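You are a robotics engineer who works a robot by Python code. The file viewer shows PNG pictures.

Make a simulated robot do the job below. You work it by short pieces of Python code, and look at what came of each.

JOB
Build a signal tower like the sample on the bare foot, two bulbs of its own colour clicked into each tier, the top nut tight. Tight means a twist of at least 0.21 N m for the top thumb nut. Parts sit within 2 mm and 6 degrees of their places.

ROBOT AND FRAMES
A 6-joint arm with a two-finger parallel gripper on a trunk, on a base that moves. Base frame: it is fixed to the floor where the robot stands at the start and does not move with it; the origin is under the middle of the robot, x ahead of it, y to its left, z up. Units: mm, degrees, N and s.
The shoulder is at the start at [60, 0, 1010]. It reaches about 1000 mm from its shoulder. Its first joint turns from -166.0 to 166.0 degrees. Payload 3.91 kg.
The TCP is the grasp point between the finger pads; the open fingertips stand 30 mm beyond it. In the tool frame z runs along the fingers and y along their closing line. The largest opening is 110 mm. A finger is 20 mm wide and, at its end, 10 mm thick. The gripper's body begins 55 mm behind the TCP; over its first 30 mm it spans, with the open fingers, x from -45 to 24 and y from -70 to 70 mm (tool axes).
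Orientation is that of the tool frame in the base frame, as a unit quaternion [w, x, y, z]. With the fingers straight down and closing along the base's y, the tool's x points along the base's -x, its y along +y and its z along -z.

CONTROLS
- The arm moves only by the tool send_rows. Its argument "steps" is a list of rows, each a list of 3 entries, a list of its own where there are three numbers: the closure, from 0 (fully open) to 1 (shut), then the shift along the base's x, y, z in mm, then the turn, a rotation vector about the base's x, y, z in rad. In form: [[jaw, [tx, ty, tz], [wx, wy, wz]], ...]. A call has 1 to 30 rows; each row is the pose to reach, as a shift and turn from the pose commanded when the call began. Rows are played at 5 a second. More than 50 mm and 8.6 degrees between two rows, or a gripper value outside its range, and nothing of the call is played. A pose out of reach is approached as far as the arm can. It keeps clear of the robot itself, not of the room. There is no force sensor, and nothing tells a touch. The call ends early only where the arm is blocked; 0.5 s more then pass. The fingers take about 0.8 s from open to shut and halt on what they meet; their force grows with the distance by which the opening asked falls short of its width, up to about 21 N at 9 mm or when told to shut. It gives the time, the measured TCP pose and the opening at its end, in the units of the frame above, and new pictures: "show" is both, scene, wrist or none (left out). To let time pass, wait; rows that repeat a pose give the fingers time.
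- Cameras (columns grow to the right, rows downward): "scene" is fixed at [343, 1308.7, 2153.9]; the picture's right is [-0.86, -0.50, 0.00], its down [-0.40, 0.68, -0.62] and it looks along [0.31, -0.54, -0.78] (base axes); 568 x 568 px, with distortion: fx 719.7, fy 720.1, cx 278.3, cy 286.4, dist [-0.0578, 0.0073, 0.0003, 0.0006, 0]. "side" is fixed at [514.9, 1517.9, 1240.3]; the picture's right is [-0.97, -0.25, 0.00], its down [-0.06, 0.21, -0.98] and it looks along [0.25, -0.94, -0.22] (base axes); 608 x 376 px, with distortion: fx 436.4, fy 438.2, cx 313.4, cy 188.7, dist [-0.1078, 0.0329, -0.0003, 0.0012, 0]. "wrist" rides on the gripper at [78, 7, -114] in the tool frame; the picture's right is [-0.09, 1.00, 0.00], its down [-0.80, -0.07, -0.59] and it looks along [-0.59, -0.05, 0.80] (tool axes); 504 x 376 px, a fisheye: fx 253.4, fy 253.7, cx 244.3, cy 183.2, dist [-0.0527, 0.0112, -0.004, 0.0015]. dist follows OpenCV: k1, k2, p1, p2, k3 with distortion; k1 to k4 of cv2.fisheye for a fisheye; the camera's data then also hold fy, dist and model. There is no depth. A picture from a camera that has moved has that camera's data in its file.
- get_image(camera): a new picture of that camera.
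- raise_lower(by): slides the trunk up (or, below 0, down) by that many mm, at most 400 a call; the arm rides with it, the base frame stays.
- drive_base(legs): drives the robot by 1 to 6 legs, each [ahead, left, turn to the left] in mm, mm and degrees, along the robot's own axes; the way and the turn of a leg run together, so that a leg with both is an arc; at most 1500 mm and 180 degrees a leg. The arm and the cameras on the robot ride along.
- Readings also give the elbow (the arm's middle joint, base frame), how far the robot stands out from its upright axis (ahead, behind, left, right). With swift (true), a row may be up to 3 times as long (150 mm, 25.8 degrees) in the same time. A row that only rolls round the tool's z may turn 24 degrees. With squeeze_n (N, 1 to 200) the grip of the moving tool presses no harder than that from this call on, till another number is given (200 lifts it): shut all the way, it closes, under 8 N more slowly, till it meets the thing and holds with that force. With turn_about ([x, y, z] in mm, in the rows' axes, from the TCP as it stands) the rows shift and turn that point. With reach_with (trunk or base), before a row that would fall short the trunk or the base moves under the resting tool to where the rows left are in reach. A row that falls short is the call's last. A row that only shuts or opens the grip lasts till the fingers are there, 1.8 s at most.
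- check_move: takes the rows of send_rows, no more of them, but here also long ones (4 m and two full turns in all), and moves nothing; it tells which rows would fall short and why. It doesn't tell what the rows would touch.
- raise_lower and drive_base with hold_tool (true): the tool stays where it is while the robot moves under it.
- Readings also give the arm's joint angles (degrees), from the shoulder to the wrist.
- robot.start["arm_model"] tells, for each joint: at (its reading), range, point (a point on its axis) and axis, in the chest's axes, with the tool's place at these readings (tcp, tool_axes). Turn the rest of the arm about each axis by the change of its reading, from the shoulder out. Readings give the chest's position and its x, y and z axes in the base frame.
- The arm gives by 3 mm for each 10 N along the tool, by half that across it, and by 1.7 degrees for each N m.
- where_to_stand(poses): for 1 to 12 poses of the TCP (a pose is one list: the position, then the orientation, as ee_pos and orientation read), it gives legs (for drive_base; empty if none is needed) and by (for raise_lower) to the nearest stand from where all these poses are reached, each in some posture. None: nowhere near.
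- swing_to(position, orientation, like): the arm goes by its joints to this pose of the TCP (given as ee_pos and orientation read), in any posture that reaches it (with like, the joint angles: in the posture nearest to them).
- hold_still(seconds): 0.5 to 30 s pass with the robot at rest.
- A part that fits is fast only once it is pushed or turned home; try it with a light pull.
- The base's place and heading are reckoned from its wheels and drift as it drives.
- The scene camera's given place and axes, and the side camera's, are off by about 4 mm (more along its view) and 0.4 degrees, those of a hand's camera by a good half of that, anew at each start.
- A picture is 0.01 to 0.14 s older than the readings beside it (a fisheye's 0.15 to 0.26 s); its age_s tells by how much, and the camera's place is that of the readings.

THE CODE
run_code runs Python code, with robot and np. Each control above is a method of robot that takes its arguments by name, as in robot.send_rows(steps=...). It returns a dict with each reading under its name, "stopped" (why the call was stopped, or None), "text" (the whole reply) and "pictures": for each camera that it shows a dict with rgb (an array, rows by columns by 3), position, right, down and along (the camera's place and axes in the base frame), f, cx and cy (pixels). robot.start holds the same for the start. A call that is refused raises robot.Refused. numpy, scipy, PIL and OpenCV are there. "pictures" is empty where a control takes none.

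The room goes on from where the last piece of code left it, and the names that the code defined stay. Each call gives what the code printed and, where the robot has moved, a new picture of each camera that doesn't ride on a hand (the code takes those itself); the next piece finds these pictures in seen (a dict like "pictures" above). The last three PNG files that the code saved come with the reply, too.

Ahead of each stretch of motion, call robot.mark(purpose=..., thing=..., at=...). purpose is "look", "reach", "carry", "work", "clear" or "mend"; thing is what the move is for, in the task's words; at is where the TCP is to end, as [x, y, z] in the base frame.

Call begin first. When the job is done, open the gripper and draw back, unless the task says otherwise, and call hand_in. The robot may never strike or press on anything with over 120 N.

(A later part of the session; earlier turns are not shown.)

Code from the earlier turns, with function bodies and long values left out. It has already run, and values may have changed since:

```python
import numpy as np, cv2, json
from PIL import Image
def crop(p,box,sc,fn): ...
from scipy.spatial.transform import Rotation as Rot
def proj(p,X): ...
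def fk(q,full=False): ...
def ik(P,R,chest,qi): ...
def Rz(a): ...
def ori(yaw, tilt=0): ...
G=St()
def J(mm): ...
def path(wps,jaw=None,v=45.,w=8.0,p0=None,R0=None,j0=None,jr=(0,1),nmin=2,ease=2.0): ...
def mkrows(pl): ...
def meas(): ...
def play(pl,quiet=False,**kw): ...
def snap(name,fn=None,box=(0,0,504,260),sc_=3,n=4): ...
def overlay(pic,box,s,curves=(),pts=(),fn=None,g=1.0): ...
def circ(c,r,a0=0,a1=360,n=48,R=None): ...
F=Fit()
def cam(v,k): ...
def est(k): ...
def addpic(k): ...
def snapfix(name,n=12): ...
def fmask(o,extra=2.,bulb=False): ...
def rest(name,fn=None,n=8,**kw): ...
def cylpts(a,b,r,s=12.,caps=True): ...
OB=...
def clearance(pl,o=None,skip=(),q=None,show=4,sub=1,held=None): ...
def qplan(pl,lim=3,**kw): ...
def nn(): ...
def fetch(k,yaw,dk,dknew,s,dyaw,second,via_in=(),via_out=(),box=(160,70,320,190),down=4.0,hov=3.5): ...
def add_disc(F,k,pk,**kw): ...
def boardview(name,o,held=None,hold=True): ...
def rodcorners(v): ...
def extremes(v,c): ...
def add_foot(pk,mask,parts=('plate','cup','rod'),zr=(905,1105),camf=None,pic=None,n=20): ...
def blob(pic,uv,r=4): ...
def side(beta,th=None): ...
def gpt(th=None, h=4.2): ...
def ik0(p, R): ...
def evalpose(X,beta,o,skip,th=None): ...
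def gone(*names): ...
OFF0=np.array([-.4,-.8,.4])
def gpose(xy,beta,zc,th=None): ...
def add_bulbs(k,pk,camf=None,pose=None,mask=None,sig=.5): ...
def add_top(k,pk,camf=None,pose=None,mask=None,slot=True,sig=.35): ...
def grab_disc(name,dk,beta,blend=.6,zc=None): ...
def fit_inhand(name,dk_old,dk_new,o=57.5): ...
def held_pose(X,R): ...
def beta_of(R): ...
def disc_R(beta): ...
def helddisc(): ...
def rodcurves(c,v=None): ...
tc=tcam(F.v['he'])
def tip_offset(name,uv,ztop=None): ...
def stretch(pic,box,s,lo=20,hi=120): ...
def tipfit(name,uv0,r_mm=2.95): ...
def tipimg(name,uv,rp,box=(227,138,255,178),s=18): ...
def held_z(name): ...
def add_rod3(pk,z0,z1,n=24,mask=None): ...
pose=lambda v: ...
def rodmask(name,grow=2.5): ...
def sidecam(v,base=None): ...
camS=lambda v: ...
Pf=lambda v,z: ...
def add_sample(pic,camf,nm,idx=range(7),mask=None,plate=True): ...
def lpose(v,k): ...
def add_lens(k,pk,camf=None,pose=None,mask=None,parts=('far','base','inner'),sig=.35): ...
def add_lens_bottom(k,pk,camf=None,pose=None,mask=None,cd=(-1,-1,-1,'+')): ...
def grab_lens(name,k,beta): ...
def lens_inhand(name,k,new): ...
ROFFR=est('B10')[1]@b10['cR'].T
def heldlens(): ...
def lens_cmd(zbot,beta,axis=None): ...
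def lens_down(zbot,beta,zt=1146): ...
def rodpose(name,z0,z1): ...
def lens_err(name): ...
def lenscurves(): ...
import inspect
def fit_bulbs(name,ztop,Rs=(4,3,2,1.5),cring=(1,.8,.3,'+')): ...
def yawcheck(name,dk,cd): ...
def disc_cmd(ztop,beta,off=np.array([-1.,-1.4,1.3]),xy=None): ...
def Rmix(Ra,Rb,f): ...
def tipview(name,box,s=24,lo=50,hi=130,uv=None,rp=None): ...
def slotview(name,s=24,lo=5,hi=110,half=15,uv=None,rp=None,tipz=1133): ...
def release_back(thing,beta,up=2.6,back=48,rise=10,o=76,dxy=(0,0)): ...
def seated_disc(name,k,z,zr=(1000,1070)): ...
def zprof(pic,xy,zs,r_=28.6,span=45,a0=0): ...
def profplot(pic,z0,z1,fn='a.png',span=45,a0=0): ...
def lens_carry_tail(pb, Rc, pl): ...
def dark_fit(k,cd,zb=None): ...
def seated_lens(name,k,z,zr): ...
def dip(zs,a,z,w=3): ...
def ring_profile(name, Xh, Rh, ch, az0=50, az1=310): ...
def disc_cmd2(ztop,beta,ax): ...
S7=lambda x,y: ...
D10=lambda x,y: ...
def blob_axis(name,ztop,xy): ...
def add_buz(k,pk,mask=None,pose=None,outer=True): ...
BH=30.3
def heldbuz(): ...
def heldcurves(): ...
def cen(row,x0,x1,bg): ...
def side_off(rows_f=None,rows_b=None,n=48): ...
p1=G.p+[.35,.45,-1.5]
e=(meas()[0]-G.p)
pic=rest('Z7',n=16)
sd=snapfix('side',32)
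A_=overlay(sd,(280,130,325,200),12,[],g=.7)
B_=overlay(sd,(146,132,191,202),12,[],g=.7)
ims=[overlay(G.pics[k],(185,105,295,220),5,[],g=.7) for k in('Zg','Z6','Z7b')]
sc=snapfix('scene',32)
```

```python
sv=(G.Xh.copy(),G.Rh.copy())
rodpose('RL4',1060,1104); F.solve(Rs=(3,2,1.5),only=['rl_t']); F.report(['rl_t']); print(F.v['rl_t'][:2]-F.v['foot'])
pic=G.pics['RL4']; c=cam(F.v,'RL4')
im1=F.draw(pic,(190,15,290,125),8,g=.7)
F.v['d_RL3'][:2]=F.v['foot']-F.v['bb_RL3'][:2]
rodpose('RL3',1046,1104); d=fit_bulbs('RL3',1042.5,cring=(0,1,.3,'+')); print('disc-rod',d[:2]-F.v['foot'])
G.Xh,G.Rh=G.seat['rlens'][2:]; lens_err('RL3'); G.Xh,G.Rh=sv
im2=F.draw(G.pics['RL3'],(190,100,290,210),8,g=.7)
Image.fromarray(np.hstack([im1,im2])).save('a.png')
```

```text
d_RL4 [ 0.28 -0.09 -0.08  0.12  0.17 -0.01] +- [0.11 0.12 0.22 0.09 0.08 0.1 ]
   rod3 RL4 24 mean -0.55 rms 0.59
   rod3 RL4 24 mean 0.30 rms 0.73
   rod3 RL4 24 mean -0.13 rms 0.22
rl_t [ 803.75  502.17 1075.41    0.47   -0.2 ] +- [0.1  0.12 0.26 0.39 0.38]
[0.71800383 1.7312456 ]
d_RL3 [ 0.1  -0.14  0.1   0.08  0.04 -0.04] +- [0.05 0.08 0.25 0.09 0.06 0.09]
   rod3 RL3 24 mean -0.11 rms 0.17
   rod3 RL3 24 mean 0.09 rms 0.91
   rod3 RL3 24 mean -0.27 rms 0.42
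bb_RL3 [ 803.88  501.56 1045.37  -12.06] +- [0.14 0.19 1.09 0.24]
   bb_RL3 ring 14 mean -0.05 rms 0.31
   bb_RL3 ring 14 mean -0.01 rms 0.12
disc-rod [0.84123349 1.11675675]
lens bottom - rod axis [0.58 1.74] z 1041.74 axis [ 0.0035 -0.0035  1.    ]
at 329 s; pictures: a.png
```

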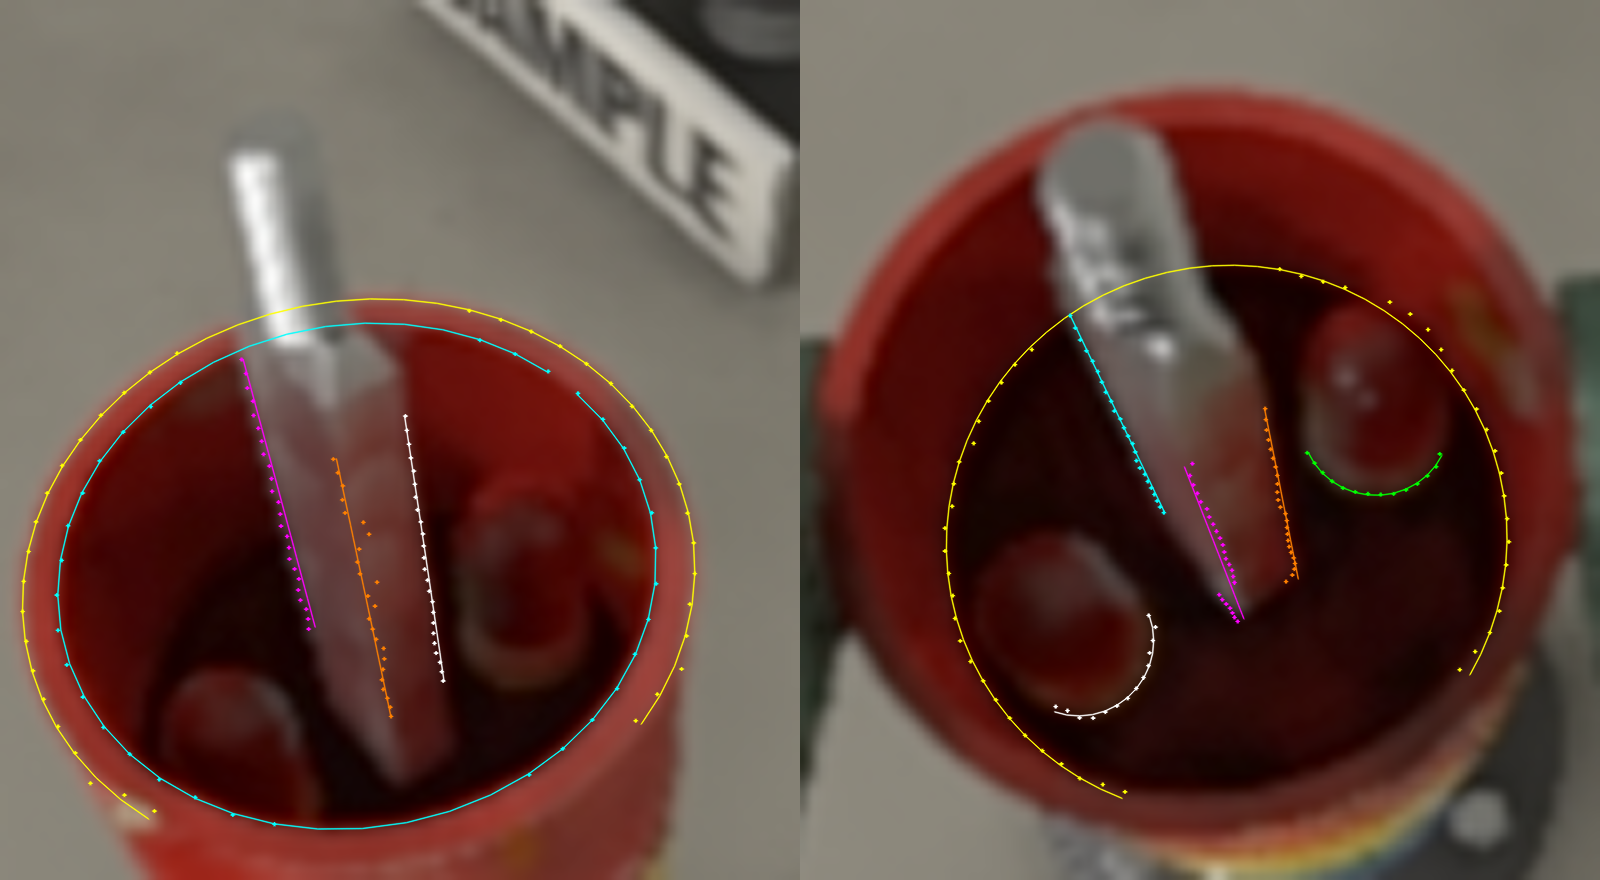

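```python
bz=beta_of(G.R); fw=Rz(bz)[:,0]; rt=-Rz(bz)[:,1]
p0=G.p.copy(); R0=G.R.copy(); piv=p0+R0@G.Xh-[0,0,11]
def posez(a,z,ang):
    Q=Rot.from_rotvec(np.radians(ang)*rt).as_matrix(); return (1.,piv+Q@(p0-piv)+fw*a+[0,0,z],Q@R0)
robot.mark(purpose='mend',thing='buzzer',at=[float(x) for x in p0+fw*1.8+[0,0,1.5]])
play([posez(0,3,0),posez(.3,5.8,.8),posez(1.1,6.3,1.6),posez(1.9,6.0,2.0),posez(1.9,4,2.0),posez(1.9,2.5,2.0),posez(1.9,1.5,2.0)],squeeze_n=9)
pic=rest('Z8',n=32); print(held_z('Z8')-BH)
for k in('Z6','Z7b','Z8'):
    f=G.pics[k]['f32']; print(k,'col 241 top',f[110:122,240:243].mean((1,2)).round().astype(int),'bottom',f[193:215,244:249].mean((1,2)).round().astype(int))
ims=[overlay(G.pics[k],(185,105,295,220),5,[],g=.7) for k in('Z6','Z7b','Z8')]
Image.fromarray(np.hstack(ims)).save('a.png')
sd=snapfix('side',32); G.sd_Z8=sd; zs,a,b=profplot(sd,1020,1140,fn='b.png')
sc2=snapfix('scene',32); Image.fromarray(np.hstack([overlay(s_,(250,225,305,290),12,[],g=.8) for s_ in(sc,sc2)])).save('c.png')
```

```text
t 330.7 stop None pos [ 805.9  488.7 1110. ] err [-0.3 -2.7  1.7] rot [-0.09  0.02 -0.27] open 57.7 q [12.0, 34.8, 0.0, 79.3, 34.7, 97.0, 46.0] chest [352.7, 616.2, 1100.0]
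1072.8372368599432
Z6 col 241 top [100 100 100 102 113 130 141 145 155 159 159 159] bottom [119 120 119 119 117 107  77  54  52  55  61  74  94 105  83  61  65  66  55  39  29  31]
Z7b col 241 top [101 101 101 101 110 129 146 152 160 163 163 163] bottom [120 120 121 116 101  70  52  47  46  51  70  94 113 118 112  89  63  79  69  44  28  28]
Z8 col 241 top [100 100  99  99 107 126 144 149 157 160 160 160] bottom [120 121 122 121 111  84  56  41  39  46  68  91 106 111 107  86  56  49  52  68  90  84]
at 331 s; pictures: scene, side, a.png, b.png, c.png
```

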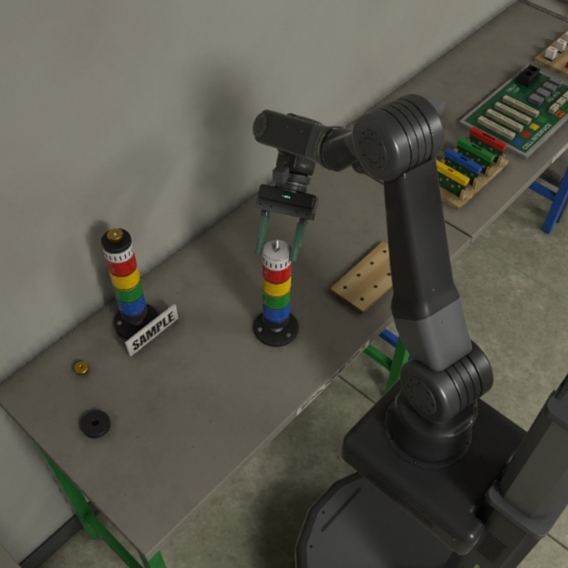

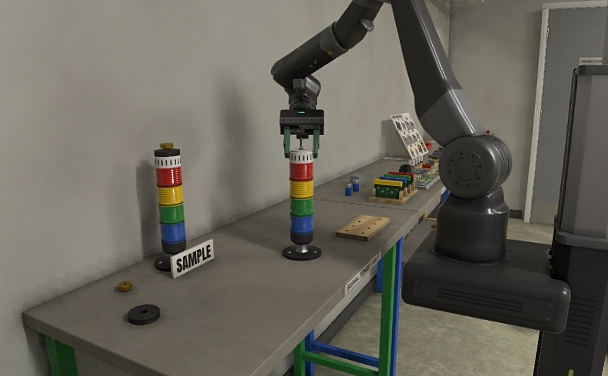

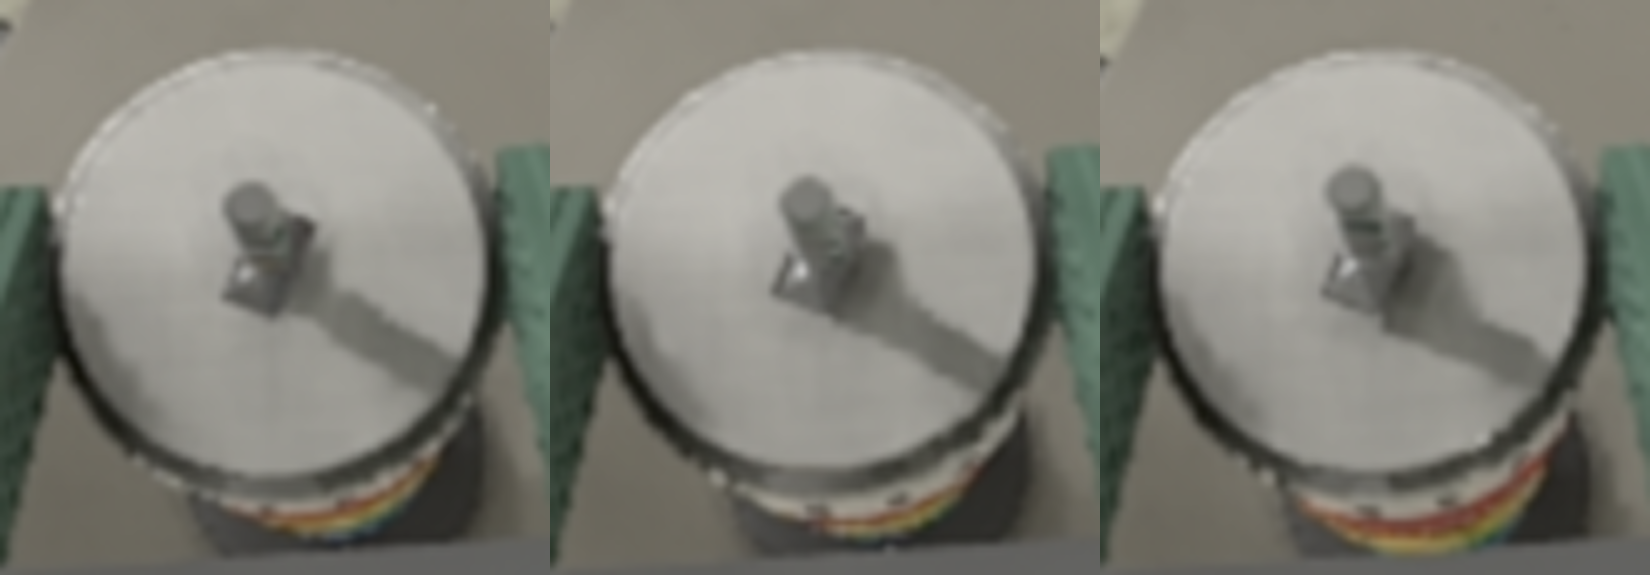

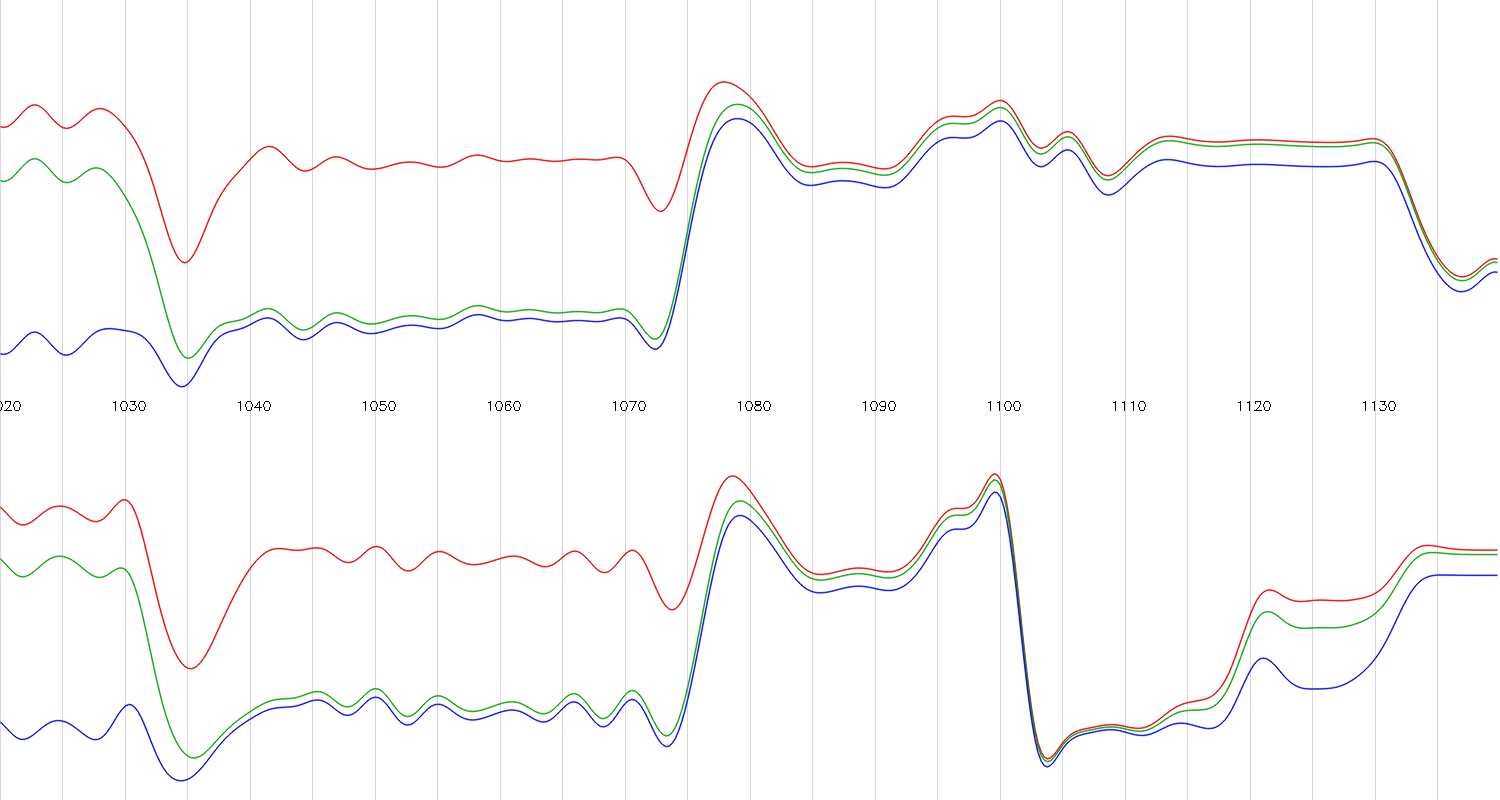

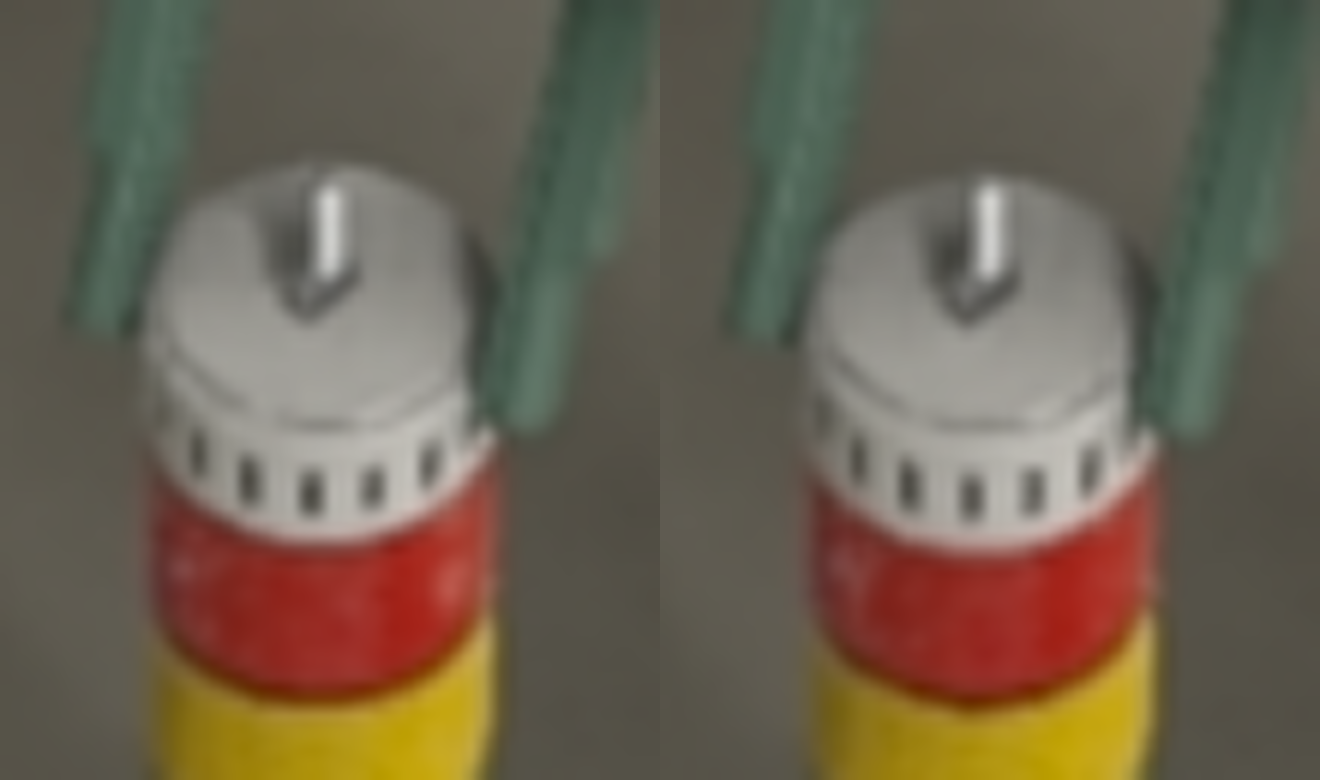

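```python
OB['stack']=(*F.v['foot'],29,1104)
ims=[]; 
for nm,P,h in(('cap',[993,892,850],30),('nut',[1098,806,852],18)):
    row=[]
    for n_ in('Yh','Yg','Zh','Zg'):
        u=proj(cam(F.v,n_),P)[0]; print(nm,n_,u.round(1)); x0=int(np.clip(u[0]-40,0,424)); y0=int(np.clip(u[1]-40,0,296)); row.append(overlay(G.pics[n_],(x0,y0,x0+80,y0+80),5,[],[u[None]],g=.7))
    ims.append(np.hstack(row))
Image.fromarray(np.vstack(ims)).save('a.png')
q0=np.array(G.r['joint angles'],float); cp=np.array(G.r['chest position']); CA=np.array(G.r['chest axes']).T
for nm,P in(('cap',[993,892,873]),('nut',[1098,806,876]),('rod',[803,501,1150])):
    for yaw in(-77,-12.5):
        q=q0.copy()
        for f in np.linspace(0,1,12)[1:]:
            q,e=ik(CA.T@(G.p+(np.array(P)-G.p)*f-cp),CA.T@Rmix(G.R,ori(yaw),f),np.zeros(3),q)
        print(nm,yaw,q.round(),round(e,2))
```

```text
cap Yh [148.1  97.5]
cap Yg [136.7  87.4]
cap Zh [290.  -6.]
cap Zg [293.2 -23.1]
nut Yh [291.6  47.1]
nut Yg [293.5  31.3]
nut Zh [385.8   0.2]
nut Zg [393.6 -13.3]
cap -77 [38. 59.  0. 71. 35. 81. 94.] 0.0
cap -12.5 [38. 59.  0. 71. 35. 81. 29.] 0.0
nut -77 [48. 67.  0. 53. 35. 92. 83.] 0.0
nut -12.5 [48. 67.  0. 53. 35. 92. 19.] 0.0
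rod -77 [ 75.   9.   0. 108.  35.  94.  56.] 0.0
rod -12.5 [ 75.   9.   0. 108.  35.  94.  -8.] 0.0
at 331 s; pictures: a.png
```

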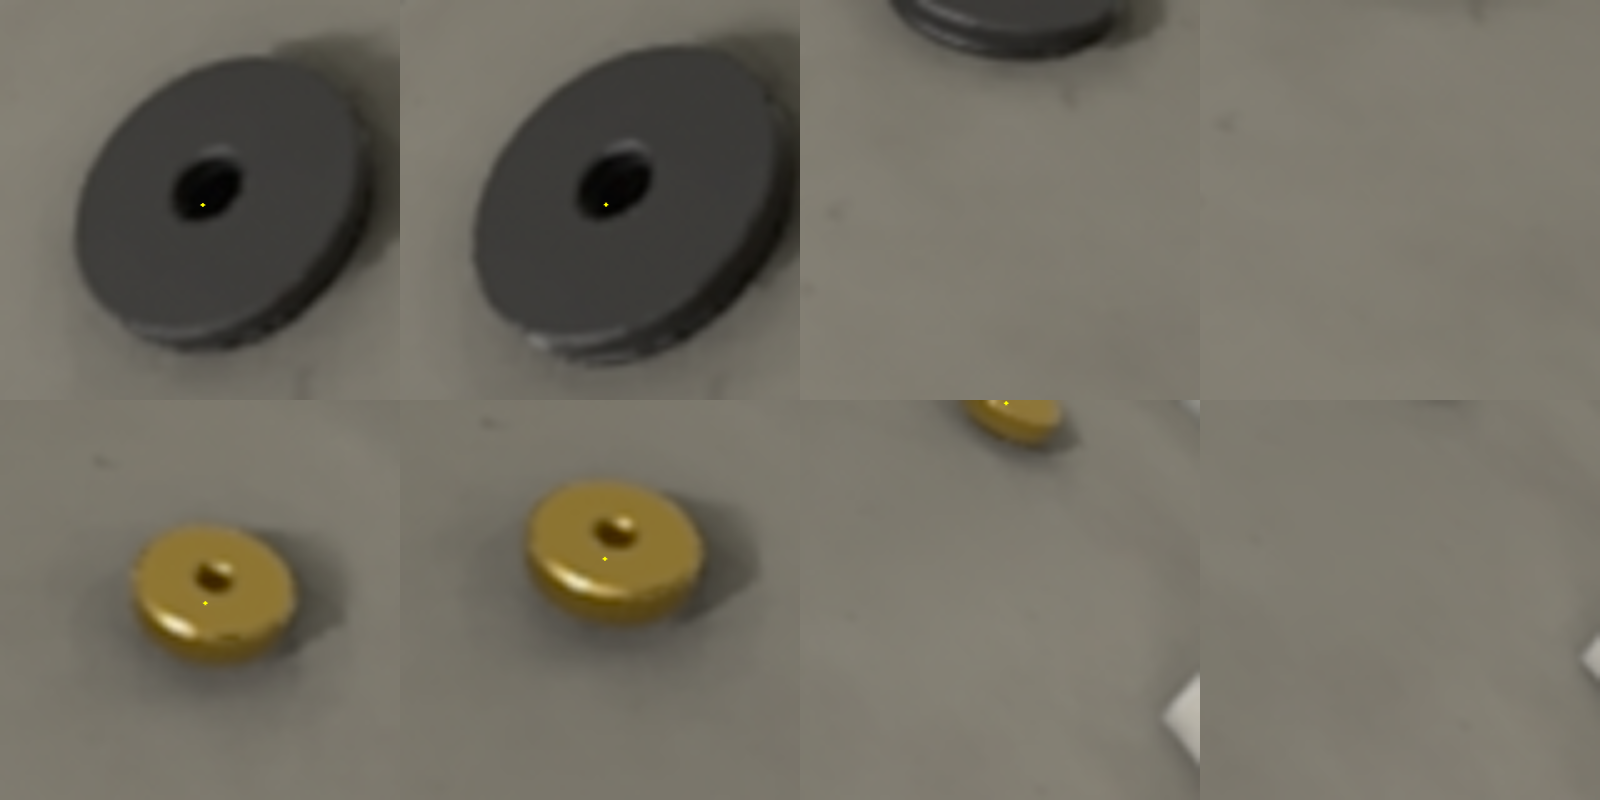

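```python
import dis
def globs(f,seen=None):
    seen=set() if seen is None else seen
    def walk(co):
        for i in dis.get_instructions(co):
            if i.opname=='LOAD_GLOBAL' and i.argval in globals() and i.argval not in seen:
                seen.add(i.argval); o=globals()[i.argval]
                if inspect.isfunction(o) and o.__globals__ is globals(): walk(o.__code__)
        for k in co.co_consts:
            if inspect.iscode(k): walk(k)
    walk(f.__code__); return seen
allg=set()
for n_,o in list(globals().items()):
    if inspect.isfunction(o) and o.__globals__ is globals(): allg|=globs(o)
print(sorted(k for k in allg if not inspect.isfunction(globals()[k]) and not inspect.ismodule(globals()[k])))
```

```text
['AXC', 'BH', 'BN', 'CA', 'CAMBOX', 'CAMC', 'CD', 'CNT', 'CP', 'CR', 'CT', 'F', 'G', 'HA', 'HAREF', 'HB', 'HBREF', 'IDX', 'JA', 'JP', 'LEFT', 'LH', 'NAMES', 'OB', 'OFF', 'OFF0', 'OFFB', 'OFFD', 'PIN', 'PS', 'PchipInterpolator', 'R0', 'RB', 'RD', 'RIM', 'RNG', 'RODAZ', 'ROFF', 'ROFFB', 'ROFFD', 'ROFFR', 'Rec', 'Rot', 'SIL', 'SXY', 'T0R', 'T0p', 'TB', 'TH', 'THING', 'VV', 'ZC', 'ZL', 'c0', 'dk', 'fw', 'lin', 'obs', 'p0', 'piv', 'q0', 'robot', 'rt', 'sd', 'tc', 'w']
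at 331 s; pictures: none, as the robot has not moved
```

```python
q0=np.array(robot.start['arm_model']['at'],float)
qn=np.array(G.r['joint angles'],float); cpn=np.array(G.r['chest position']); CAn=np.array(G.r['chest axes']).T
print('fk check',(cpn+CAn@fk(qn)[0]).round(1),G.r['ee_pos'])
for nm,P in(('cap',[993,892,873]),('nut',[1098,806,876]),('rod',[803,501,1150])):
    for yaw in(-77,-12.5):
        q=qn.copy()
        for f_ in np.linspace(0,1,12)[1:]:
            q,e=ik(CAn.T@(G.p+(np.array(P)-G.p)*f_-cpn),CAn.T@Rmix(G.R,ori(yaw),f_),np.zeros(3),q)
        print(nm,yaw,q.round(),round(e,2))
F.var('cap1',[994,893,852.5,28.3,7.0],[4,4,1.5,.6,1.5]); F.var('nut1',[1100,806,856.5,14.3,3.5],[4,4,1.5,1.5,1])
def add_round(k,pk,cd_out,cd_hole,mask=None,a_far=100,pose=None,hole=True):
    pic=G.pics[pk]; pose=pose or (lambda v:(v[k][:3],np.eye(3))); X,R=pose(F.v); cl=R.T@(cam(F.v,pk)['position']-X); az=np.degrees(np.arctan2(cl[1],cl[0])); nm=k+' '+pk+' '
    def mk(f):
        def g(v):
            X,R=pose(v); return proj(cam(v,pk),X+f(v[k])@R.T)
        return g
    F.curve(pic,mk(lambda d:circ([0,0,-.5],d[3],az+180-a_far,az+180+a_far,30)),sig=.3,mask=mask,name=nm+'far',cdir=cd_out)
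    if hole: F.curve(pic,mk(lambda d:circ([0,0,-.3],d[4],az-80,az+80,12)),sig=.3,mask=mask,name=nm+'hole',cdir=cd_hole,R=2.5,minst=2)
for n_ in('Yh','Yg'):
    add_round('cap1',n_,(-1,-1,-1,'+'),(-1,-1,-1,'+')); add_round('nut1',n_,(.3,0,-1,'+'),(-1,-1,0,'+'))
F.solve(Rs=(5,3,2,1.5),only=['cap1','nut1']); F.report(['cap1','nut1'],curves='cap1'); F.report(['nut1'],curves='nut1')
Image.fromarray(np.hstack([F.draw(G.pics['Yh'],(110,55,190,135),8),F.draw(G.pics['Yh'],(262,12,322,72),32/3)[:640]])).save('a.png')
```

```text
fk check [ 806.1  486.9 1112.4] [805.9, 488.7, 1110.0]
cap -77 [-45.  67.   0.  57.  -0.  57. 109.] 0.0
cap -12.5 [-45.  67.   0.  57.  -0.  57.  45.] 0.0
nut -77 [-35.  74.   0.  38.  -0.  68.  99.] 0.0
nut -12.5 [-35.  74.   0.  38.  -0.  68.  34.] 0.0
rod -77 [-8. 17.  0. 93. -0. 70. 72.] 0.0
rod -12.5 [-8. 17.  0. 93. -0. 70.  8.] 0.0
cap1 [996.58 892.71 850.44  28.79   6.52] +- [0.2  0.67 0.83 0.16 0.12]
nut1 [1101.18  806.8   855.3    13.87    2.85] +- [0.73 0.25 0.83 0.1  0.12]
   cap1 Yh far 29 mean 0.05 rms 0.20
   cap1 Yh hole 12 mean -0.04 rms 0.47
   cap1 Yg far 30 mean -0.01 rms 0.44
   cap1 Yg hole 12 mean 0.04 rms 0.30
nut1 [1101.18  806.8   855.3    13.87    2.85] +- [0.73 0.25 0.83 0.1  0.12]
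   nut1 Yh far 30 mean -0.01 rms 0.25
   nut1 Yh hole 12 mean 0.05 rms 0.37
   nut1 Yg far 30 mean 0.00 rms 0.24
   nut1 Yg hole 12 mean 0.28 rms 0.65
at 331 s; pictures: a.png
```

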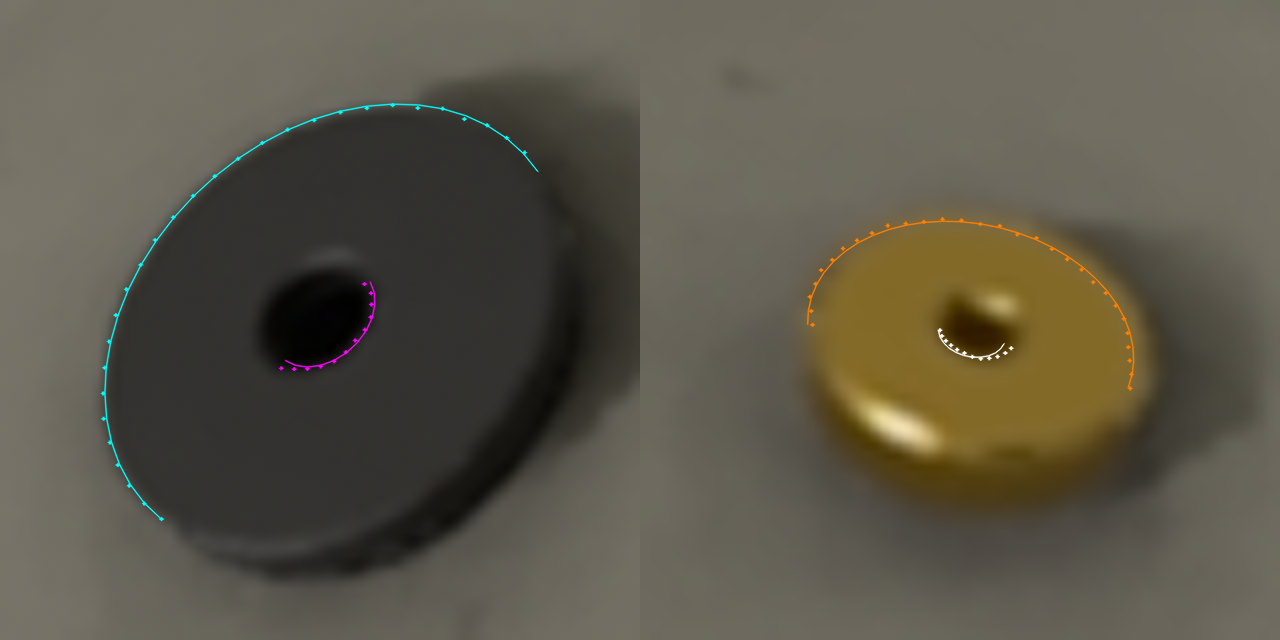

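```python
OB['cap']=(996.5,892.7,29,852); OB['nut']=(1101,806.8,15,857)
p0=G.p.copy(); R0=G.R.copy(); YC=-12.5; Rv=ori(YC)
p1=p0+[0,0,.5]; p2=p0+[0,-2,52]
pl=[(J(63),p0,R0),(J(76),p1,R0),(J(76),p1,R0)]+path([(p2,R0)],j0=J(76),p0=p1,v=24)
robot.mark(purpose='clear',thing='buzzer',at=[float(x) for x in p2])
qplan(pl,skip=('rod',)); play(pl,squeeze_n=200)
pic=rest('Z9',n=12); sd=snapfix('side',32); G.sd_Z9=sd; profplot(sd,1020,1140,fn='b.png')
overlay(pic,(170,90,330,230),5,[],fn='a.png',g=.9)
pg=np.array([996.5,892.7,843.2+30]); ph=pg-OFF0+[0,0,36]
pl=path([(p2+[8,60,28],Rmix(R0,Rv,.1)),(np.array([880,730,1130.]),Rmix(R0,Rv,.55)),(ph+[-14,-22,62],Rmix(R0,Rv,.95)),(ph,Rv)],v=42)
L,qs=clearance(pl+[(G.jaw,pg,Rv)],o=76,show=9); print([(round(p[0]),round(p[1]),round(p[2])) for j,p,R in pl]); print(robot.check_move(steps=mkrows(pl))['text'][:200])
```

```text
n 7 q [12. 31. 76. 35. 96. 46.] [ 12.  35.  80.  35. 103.  50.] ikerr 0.0 dq [0. 1. 1. 0. 2. 2.]
  clear [('finger-stack', 1, 0), ('body-stack', 44, 0), ('flange-stack', 94, 0), ('camera-stack', 122, 0)]
t 333.8 stop None pos [ 806.9  488.8 1162.4] err [ 0.7 -0.6  2.1] rot [ 0.07  0.23 -0.28] open 75.9 q [12.2, 31.2, 0.0, 75.6, 35.4, 103.2, 50.2] chest [352.3, 616.6, 1099.9]
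n 17 q [-45.  26.  56.  -0.  57.  45.] [ 10.  67.  78.  35. 102.  52.] ikerr 0.0 dq [7. 5. 3. 3. 4. 1.]
  clear [('finger-table', 2, 16), ('finger-cap', 9, 16), ('finger-rod', 29, 0), ('finger-stack', 35, 0), ('body-rod', 64, 3), ('body-cap', 76, 16), ('body-stack', 85, 0), ('body-table', 87, 16), ('finger-nut', 96, 16)]
[(807, 500, 1167), (811, 528, 1183), (818, 567, 1188), (828, 605, 1181), (841, 642, 1170), (855, 678, 1156), (871, 712, 1140), (888, 744, 1122), (906, 773, 1100), (926, 799, 1075), (944, 822, 1048), (962, 844, 1018), (977, 864, 986), (989, 880, 951), (995, 890, 920), (997, 893, 909)]
every row is in reach
at 334 s; pictures: scene, side, b.png, a.png
```

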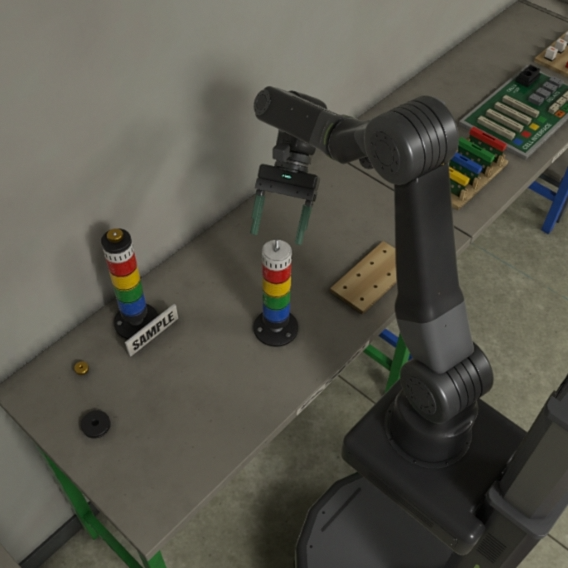

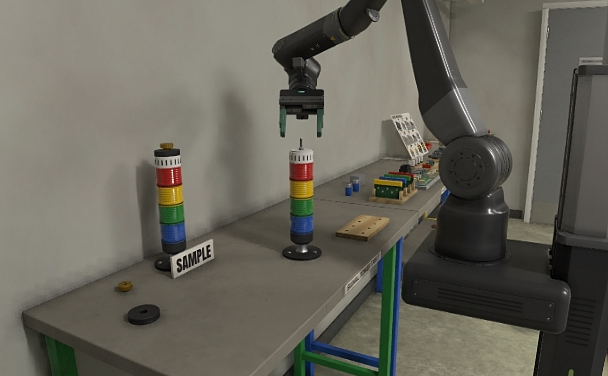

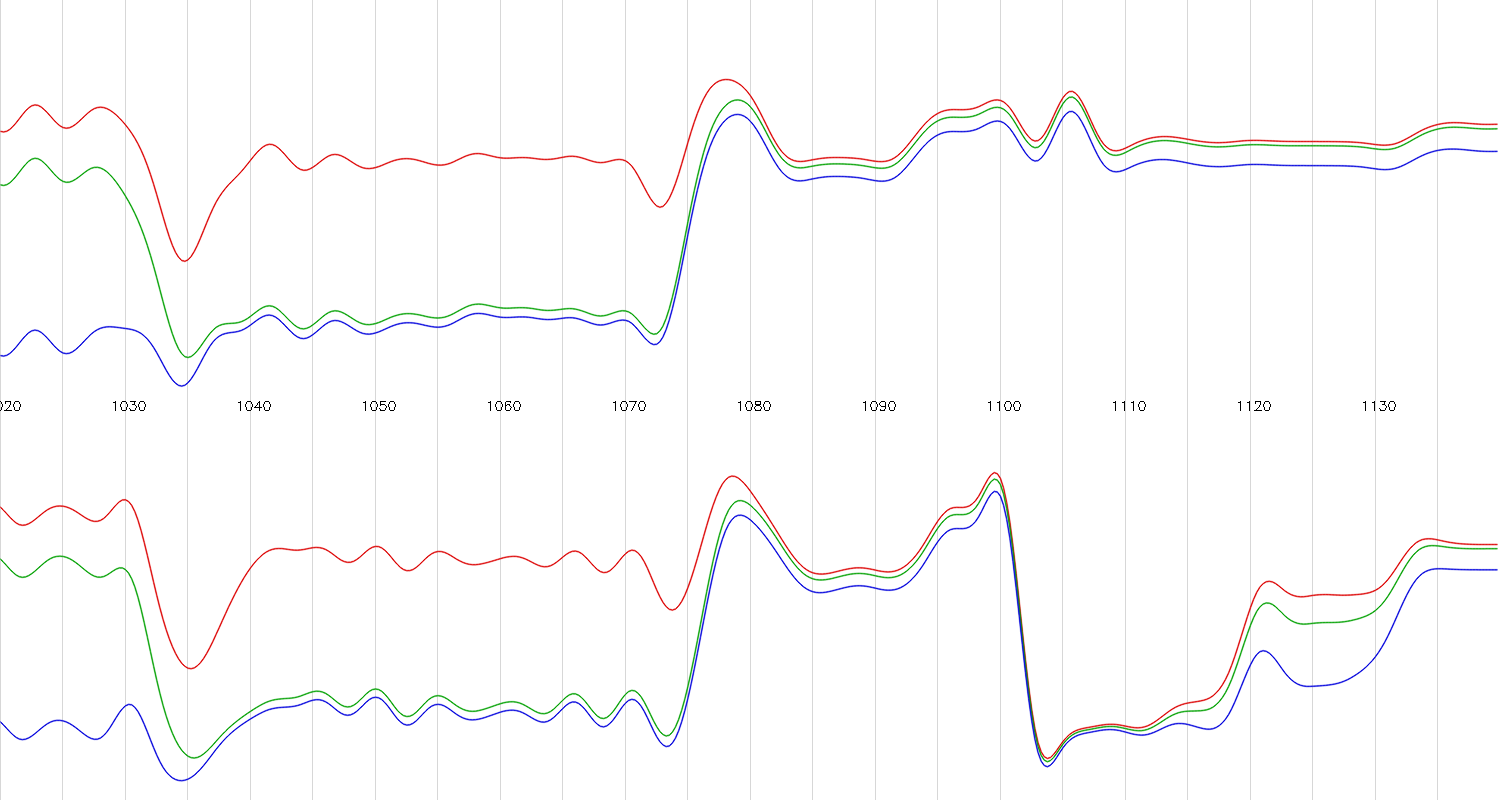

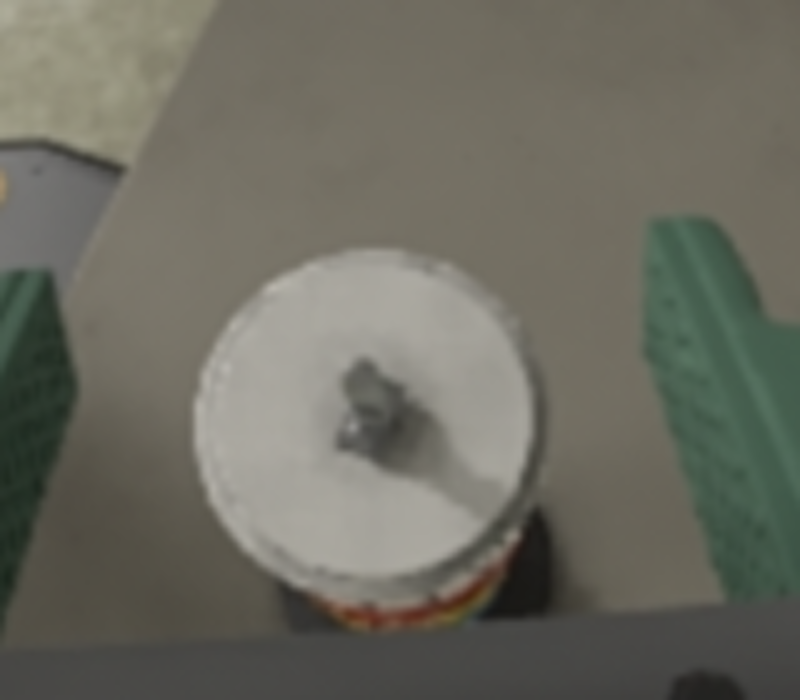

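```python
robot.mark(purpose='reach',thing='black cap',at=[float(x) for x in pg])
play(pl)
pic=rest('Ch',n=16)
F.var('cap2',F.v['cap1'],[3,3,.8,.2,.5]); add_round('cap2','Ch',(-1,-1,-1,'+'),(-1,-1,-1,'+'),mask=fmask(76))
c=cam(F.v,'Ch'); az=np.degrees(np.arctan2(*(c['position'][:2]-F.v['cap2'][:2])[::-1]))
F.curve(pic,lambda v,az=az:proj(cam(v,'Ch'),circ([*v['cap2'][:2],842.1],v['cap2'][3],az-60,az+60,16)),sig=.4,name='cap2 Ch base',cdir=(-1,-1,-1,'+'),mask=fmask(76))
F.solve(Rs=(5,3,2,1.5),only=['cap2','d_Ch']); F.report(['cap2','d_Ch'],curves='cap2')
F.draw(pic,(160,100,340,240),6,'a.png',g=.7)
```

```text
t 338.5 stop None pos [998.  891.4 910.3] err [ 1.1 -2.1  1.5] rot [-0.23  0.02 -0.36] open 75.9 q [-44.6, 63.1, 0.0, 56.6, -0.1, 60.3, 44.7] chest [353.4, 618.4, 1099.2]
cap2 [996.19 893.79 851.19  28.82   7.05] +- [0.55 0.51 0.5  0.13 0.09]
d_Ch [ 0.01 -0.03 -0.05  0.01  0.01  0.  ] +- [0.49 0.49 0.47 0.1  0.1  0.1 ]
   cap2 Ch far 28 mean 0.04 rms 0.33
   cap2 Ch hole 12 mean 0.02 rms 0.25
   cap2 Ch base 16 mean -0.07 rms 0.40
at 339 s; pictures: scene, side, a.png
```

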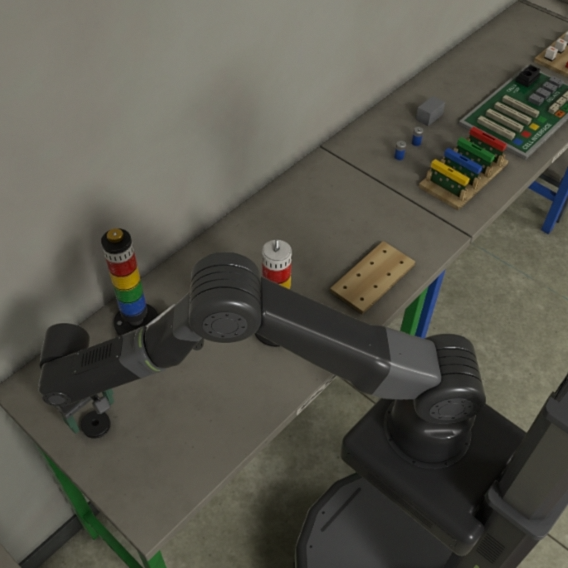

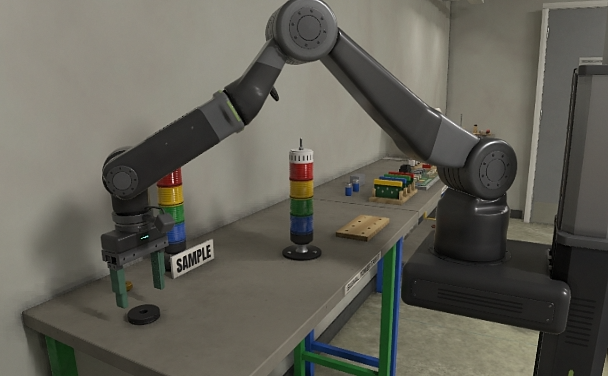

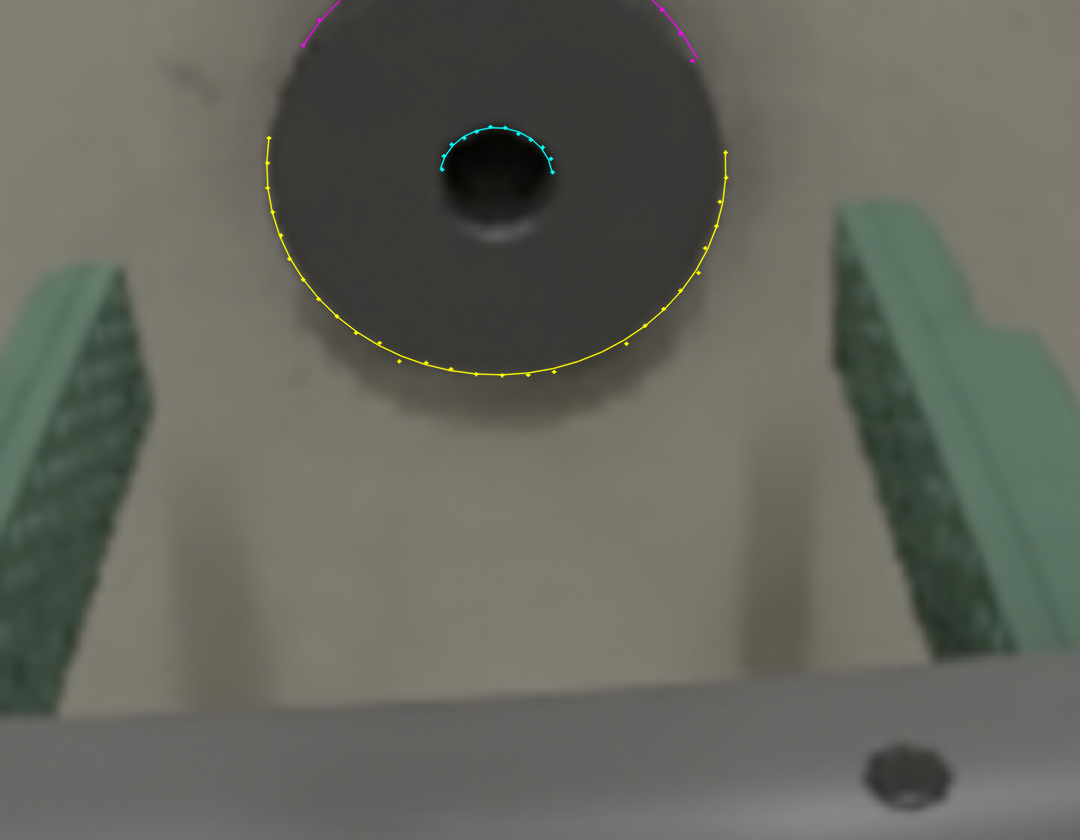

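```python
ph_,Rh_=est('Ch'); off=ph_-G.p; off=OFF0+.7*(off-OFF0); off[2]=1.2; print(off)
pc=np.array([*F.v['cap2'][:2],873.2])-off
pl=path([(pc+[0,0,12],G.R),(pc,G.R)],jaw=J(68),v=14); pl+=[(J(50),pc,G.R),(1.,pc,G.R)]; play(pl)
pic=rest('Cg',n=24)
F.var('cap3',F.v['cap2'],[3,3,.3,.1,.1]); add_round('cap3','Cg',(-1,-1,-1,'+'),(-1,-1,-1,'+'),mask=fmask(57,extra=1))
c=cam(F.v,'Cg'); az=np.degrees(np.arctan2(*(c['position'][:2]-F.v['cap3'][:2])[::-1]))
F.curve(pic,lambda v,az=az:proj(cam(v,'Cg'),circ([*v['cap3'][:2],842.1],v['cap3'][3],az-60,az+60,16)),sig=.4,name='cap3 Cg base',cdir=(-1,-1,-1,'+'),mask=fmask(57,extra=1))
F.solve(Rs=(5,3,2,1.5),only=['cap3','d_Cg']); F.report(['cap3','d_Cg'],curves='cap3')
c=cam(F.v,'Cg'); G.Xh=(F.v['cap3'][:3]-c['tp'])@c['tR']; G.Rh=c['tR'].T; print('in hand',G.Xh.round(2))
F.draw(pic,(160,90,340,230),6,'a.png',g=.7)
```

```text
[ 0.67308339 -1.39690992  1.2       ]
t 341.8 stop None pos [997.  894.2 873.9] err [ 1.5 -1.   1.9] rot [-0.1   0.13  0.21] open 55.7 q [-44.9, 66.4, 0.0, 56.5, -0.2, 57.1, 44.5] chest [353.4, 618.5, 1099.2]
cap3 [996.77 893.54 851.54  28.87   6.99] +- [0.53 0.5  0.24 0.08 0.07]
d_Cg [-0.02  0.01 -0.25  0.01 -0.02  0.  ] +- [0.49 0.49 0.4  0.1  0.1  0.1 ]
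   cap3 Cg far 18 mean -0.05 rms 0.36
   cap3 Cg hole 12 mean -0.07 rms 0.43
   cap3 Cg base 16 mean 0.06 rms 0.33
in hand [-0.15  0.19 21.39]
at 342 s; pictures: scene, side, a.png
```

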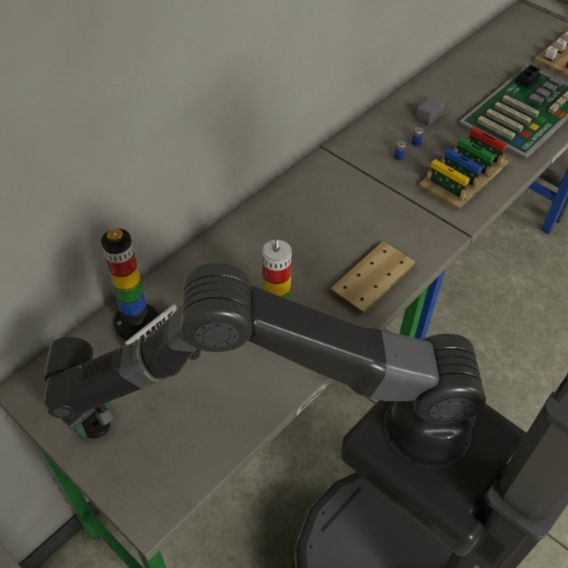

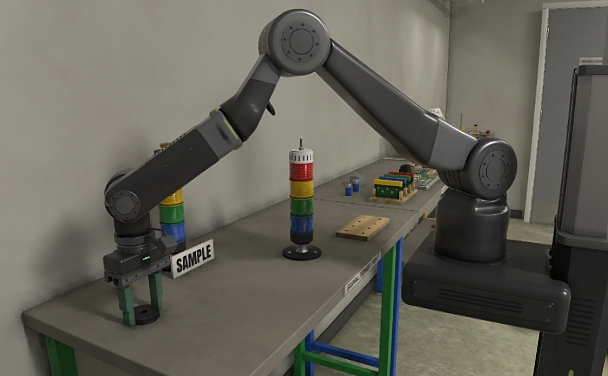

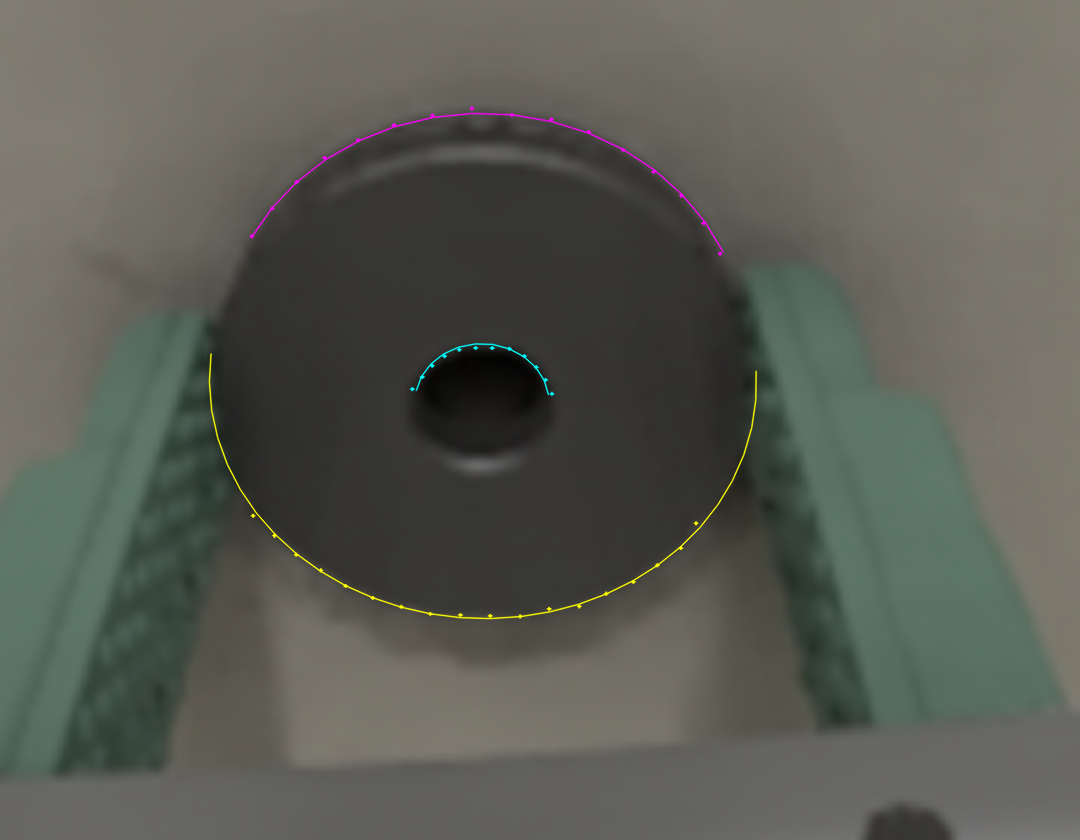

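```python
gone('cap'); CH=10.0
def heldcap(): return G.Xh+np.vstack([cylpts([0,0,-CH],[0,0,0],29,8,caps=False),circ([0,0,-CH],18),circ([0,0,-CH],7)])@G.Rh.T
Rc=ROFFR.T@Rz(YC-np.degrees(np.arctan2(-G.Rh.T[1,0],-G.Rh.T[0,0])))@G.Rh.T; print(np.degrees(Rot.from_matrix(Rc@ori(YC).T).as_rotvec()).round(2))
Rc=ROFFR.T@ori(YC); Rc=Rmix(ori(YC),Rc,.5)
def cap_cmd(zbot,ax): return np.array([ax[0],ax[1],zbot+CH-1.3])-Rc@G.Xh
AXv=(803.6,502.0); pt=cap_cmd(1152,AXv); pb=cap_cmd(1115.5,AXv); print(pt,pb)
pl=path([(G.p+[-2,-4,40],Rc),(np.array([905,712,1080.]),Rc),(pt+[35,72,2],Rc),(pt+[6,12,4],Rc),(pt+[0,0,-4],Rc)],v=42)[:-1]
pl+=[(1.,pb+[0,0,z],Rc) for z in(32,24,15,7,2,0)]
robot.mark(purpose='carry',thing='black cap',at=[float(x) for x in cap_cmd(1101.5,AXv)])
L,qs=clearance(pl[:-4],o=56,held=heldcap(),show=7); print([(round(p[0]),round(p[1]),round(p[2])) for j,p,R in pl])
assert L[0][1][0]>3
play(pl)
pic=rest('C5',n=32); print(held_z('C5')-CH)
def heldcurves(): return [proj(tc,G.Xh+P@G.Rh.T) for P in(circ([0,0,-.5],28.85),circ([0,0,-.3],7.0),circ([0,0,-CH+.5],28.85))]
c=cam(F.v,'C5'); overlay(pic,(170,80,330,220),7,heldcurves()+rodcurves(c)[:1],fn='a.png',g=.7)
sd=snapfix('side',32); crop(sd,(280,120,325,175),16,'c.png')
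```

```text
[0.11 0.04 0.1 ]
[ 803.40387971  501.80961349 1182.09338184] [ 803.40387971  501.80961349 1145.59338184]
n 17 q [-45.  15.  57.  -0.  58.   7.] [-8. 66. 91.  0. 76. 45.] ikerr 0.0 dq [5. 5. 5. 0. 3. 5.]
  clear [('held-rod', 3, 16), ('held-table', 12, 0), ('finger-table', 13, 0), ('finger-rod', 20, 16), ('held-stack', 34, 16), ('finger-stack', 36, 16), ('body-rod', 90, 16)]
[(995, 895, 884), (993, 890, 916), (985, 873, 952), (972, 848, 981), (957, 818, 1005), (942, 787, 1027), (927, 756, 1048), (911, 725, 1070), (897, 696, 1094), (884, 669, 1122), (871, 641, 1148), (856, 611, 1171), (840, 576, 1184), (822, 540, 1186), (808, 511, 1185), (803, 502, 1178), (803, 502, 1170), (803, 502, 1161), (803, 502, 1153), (803, 502, 1148), (803, 502, 1146)]
t 347.4 stop None pos [ 803.7  501.5 1147.2] err [ 0.3 -0.3  1.6] rot [-0.01 -0.11  0.16] open 55.7 q [-7.4, 17.3, 0.0, 93.3, 0.0, 69.3, 6.9] chest [352.2, 616.4, 1099.1]
1115.018159891983
at 348 s; pictures: scene, side, a.png, c.png
```

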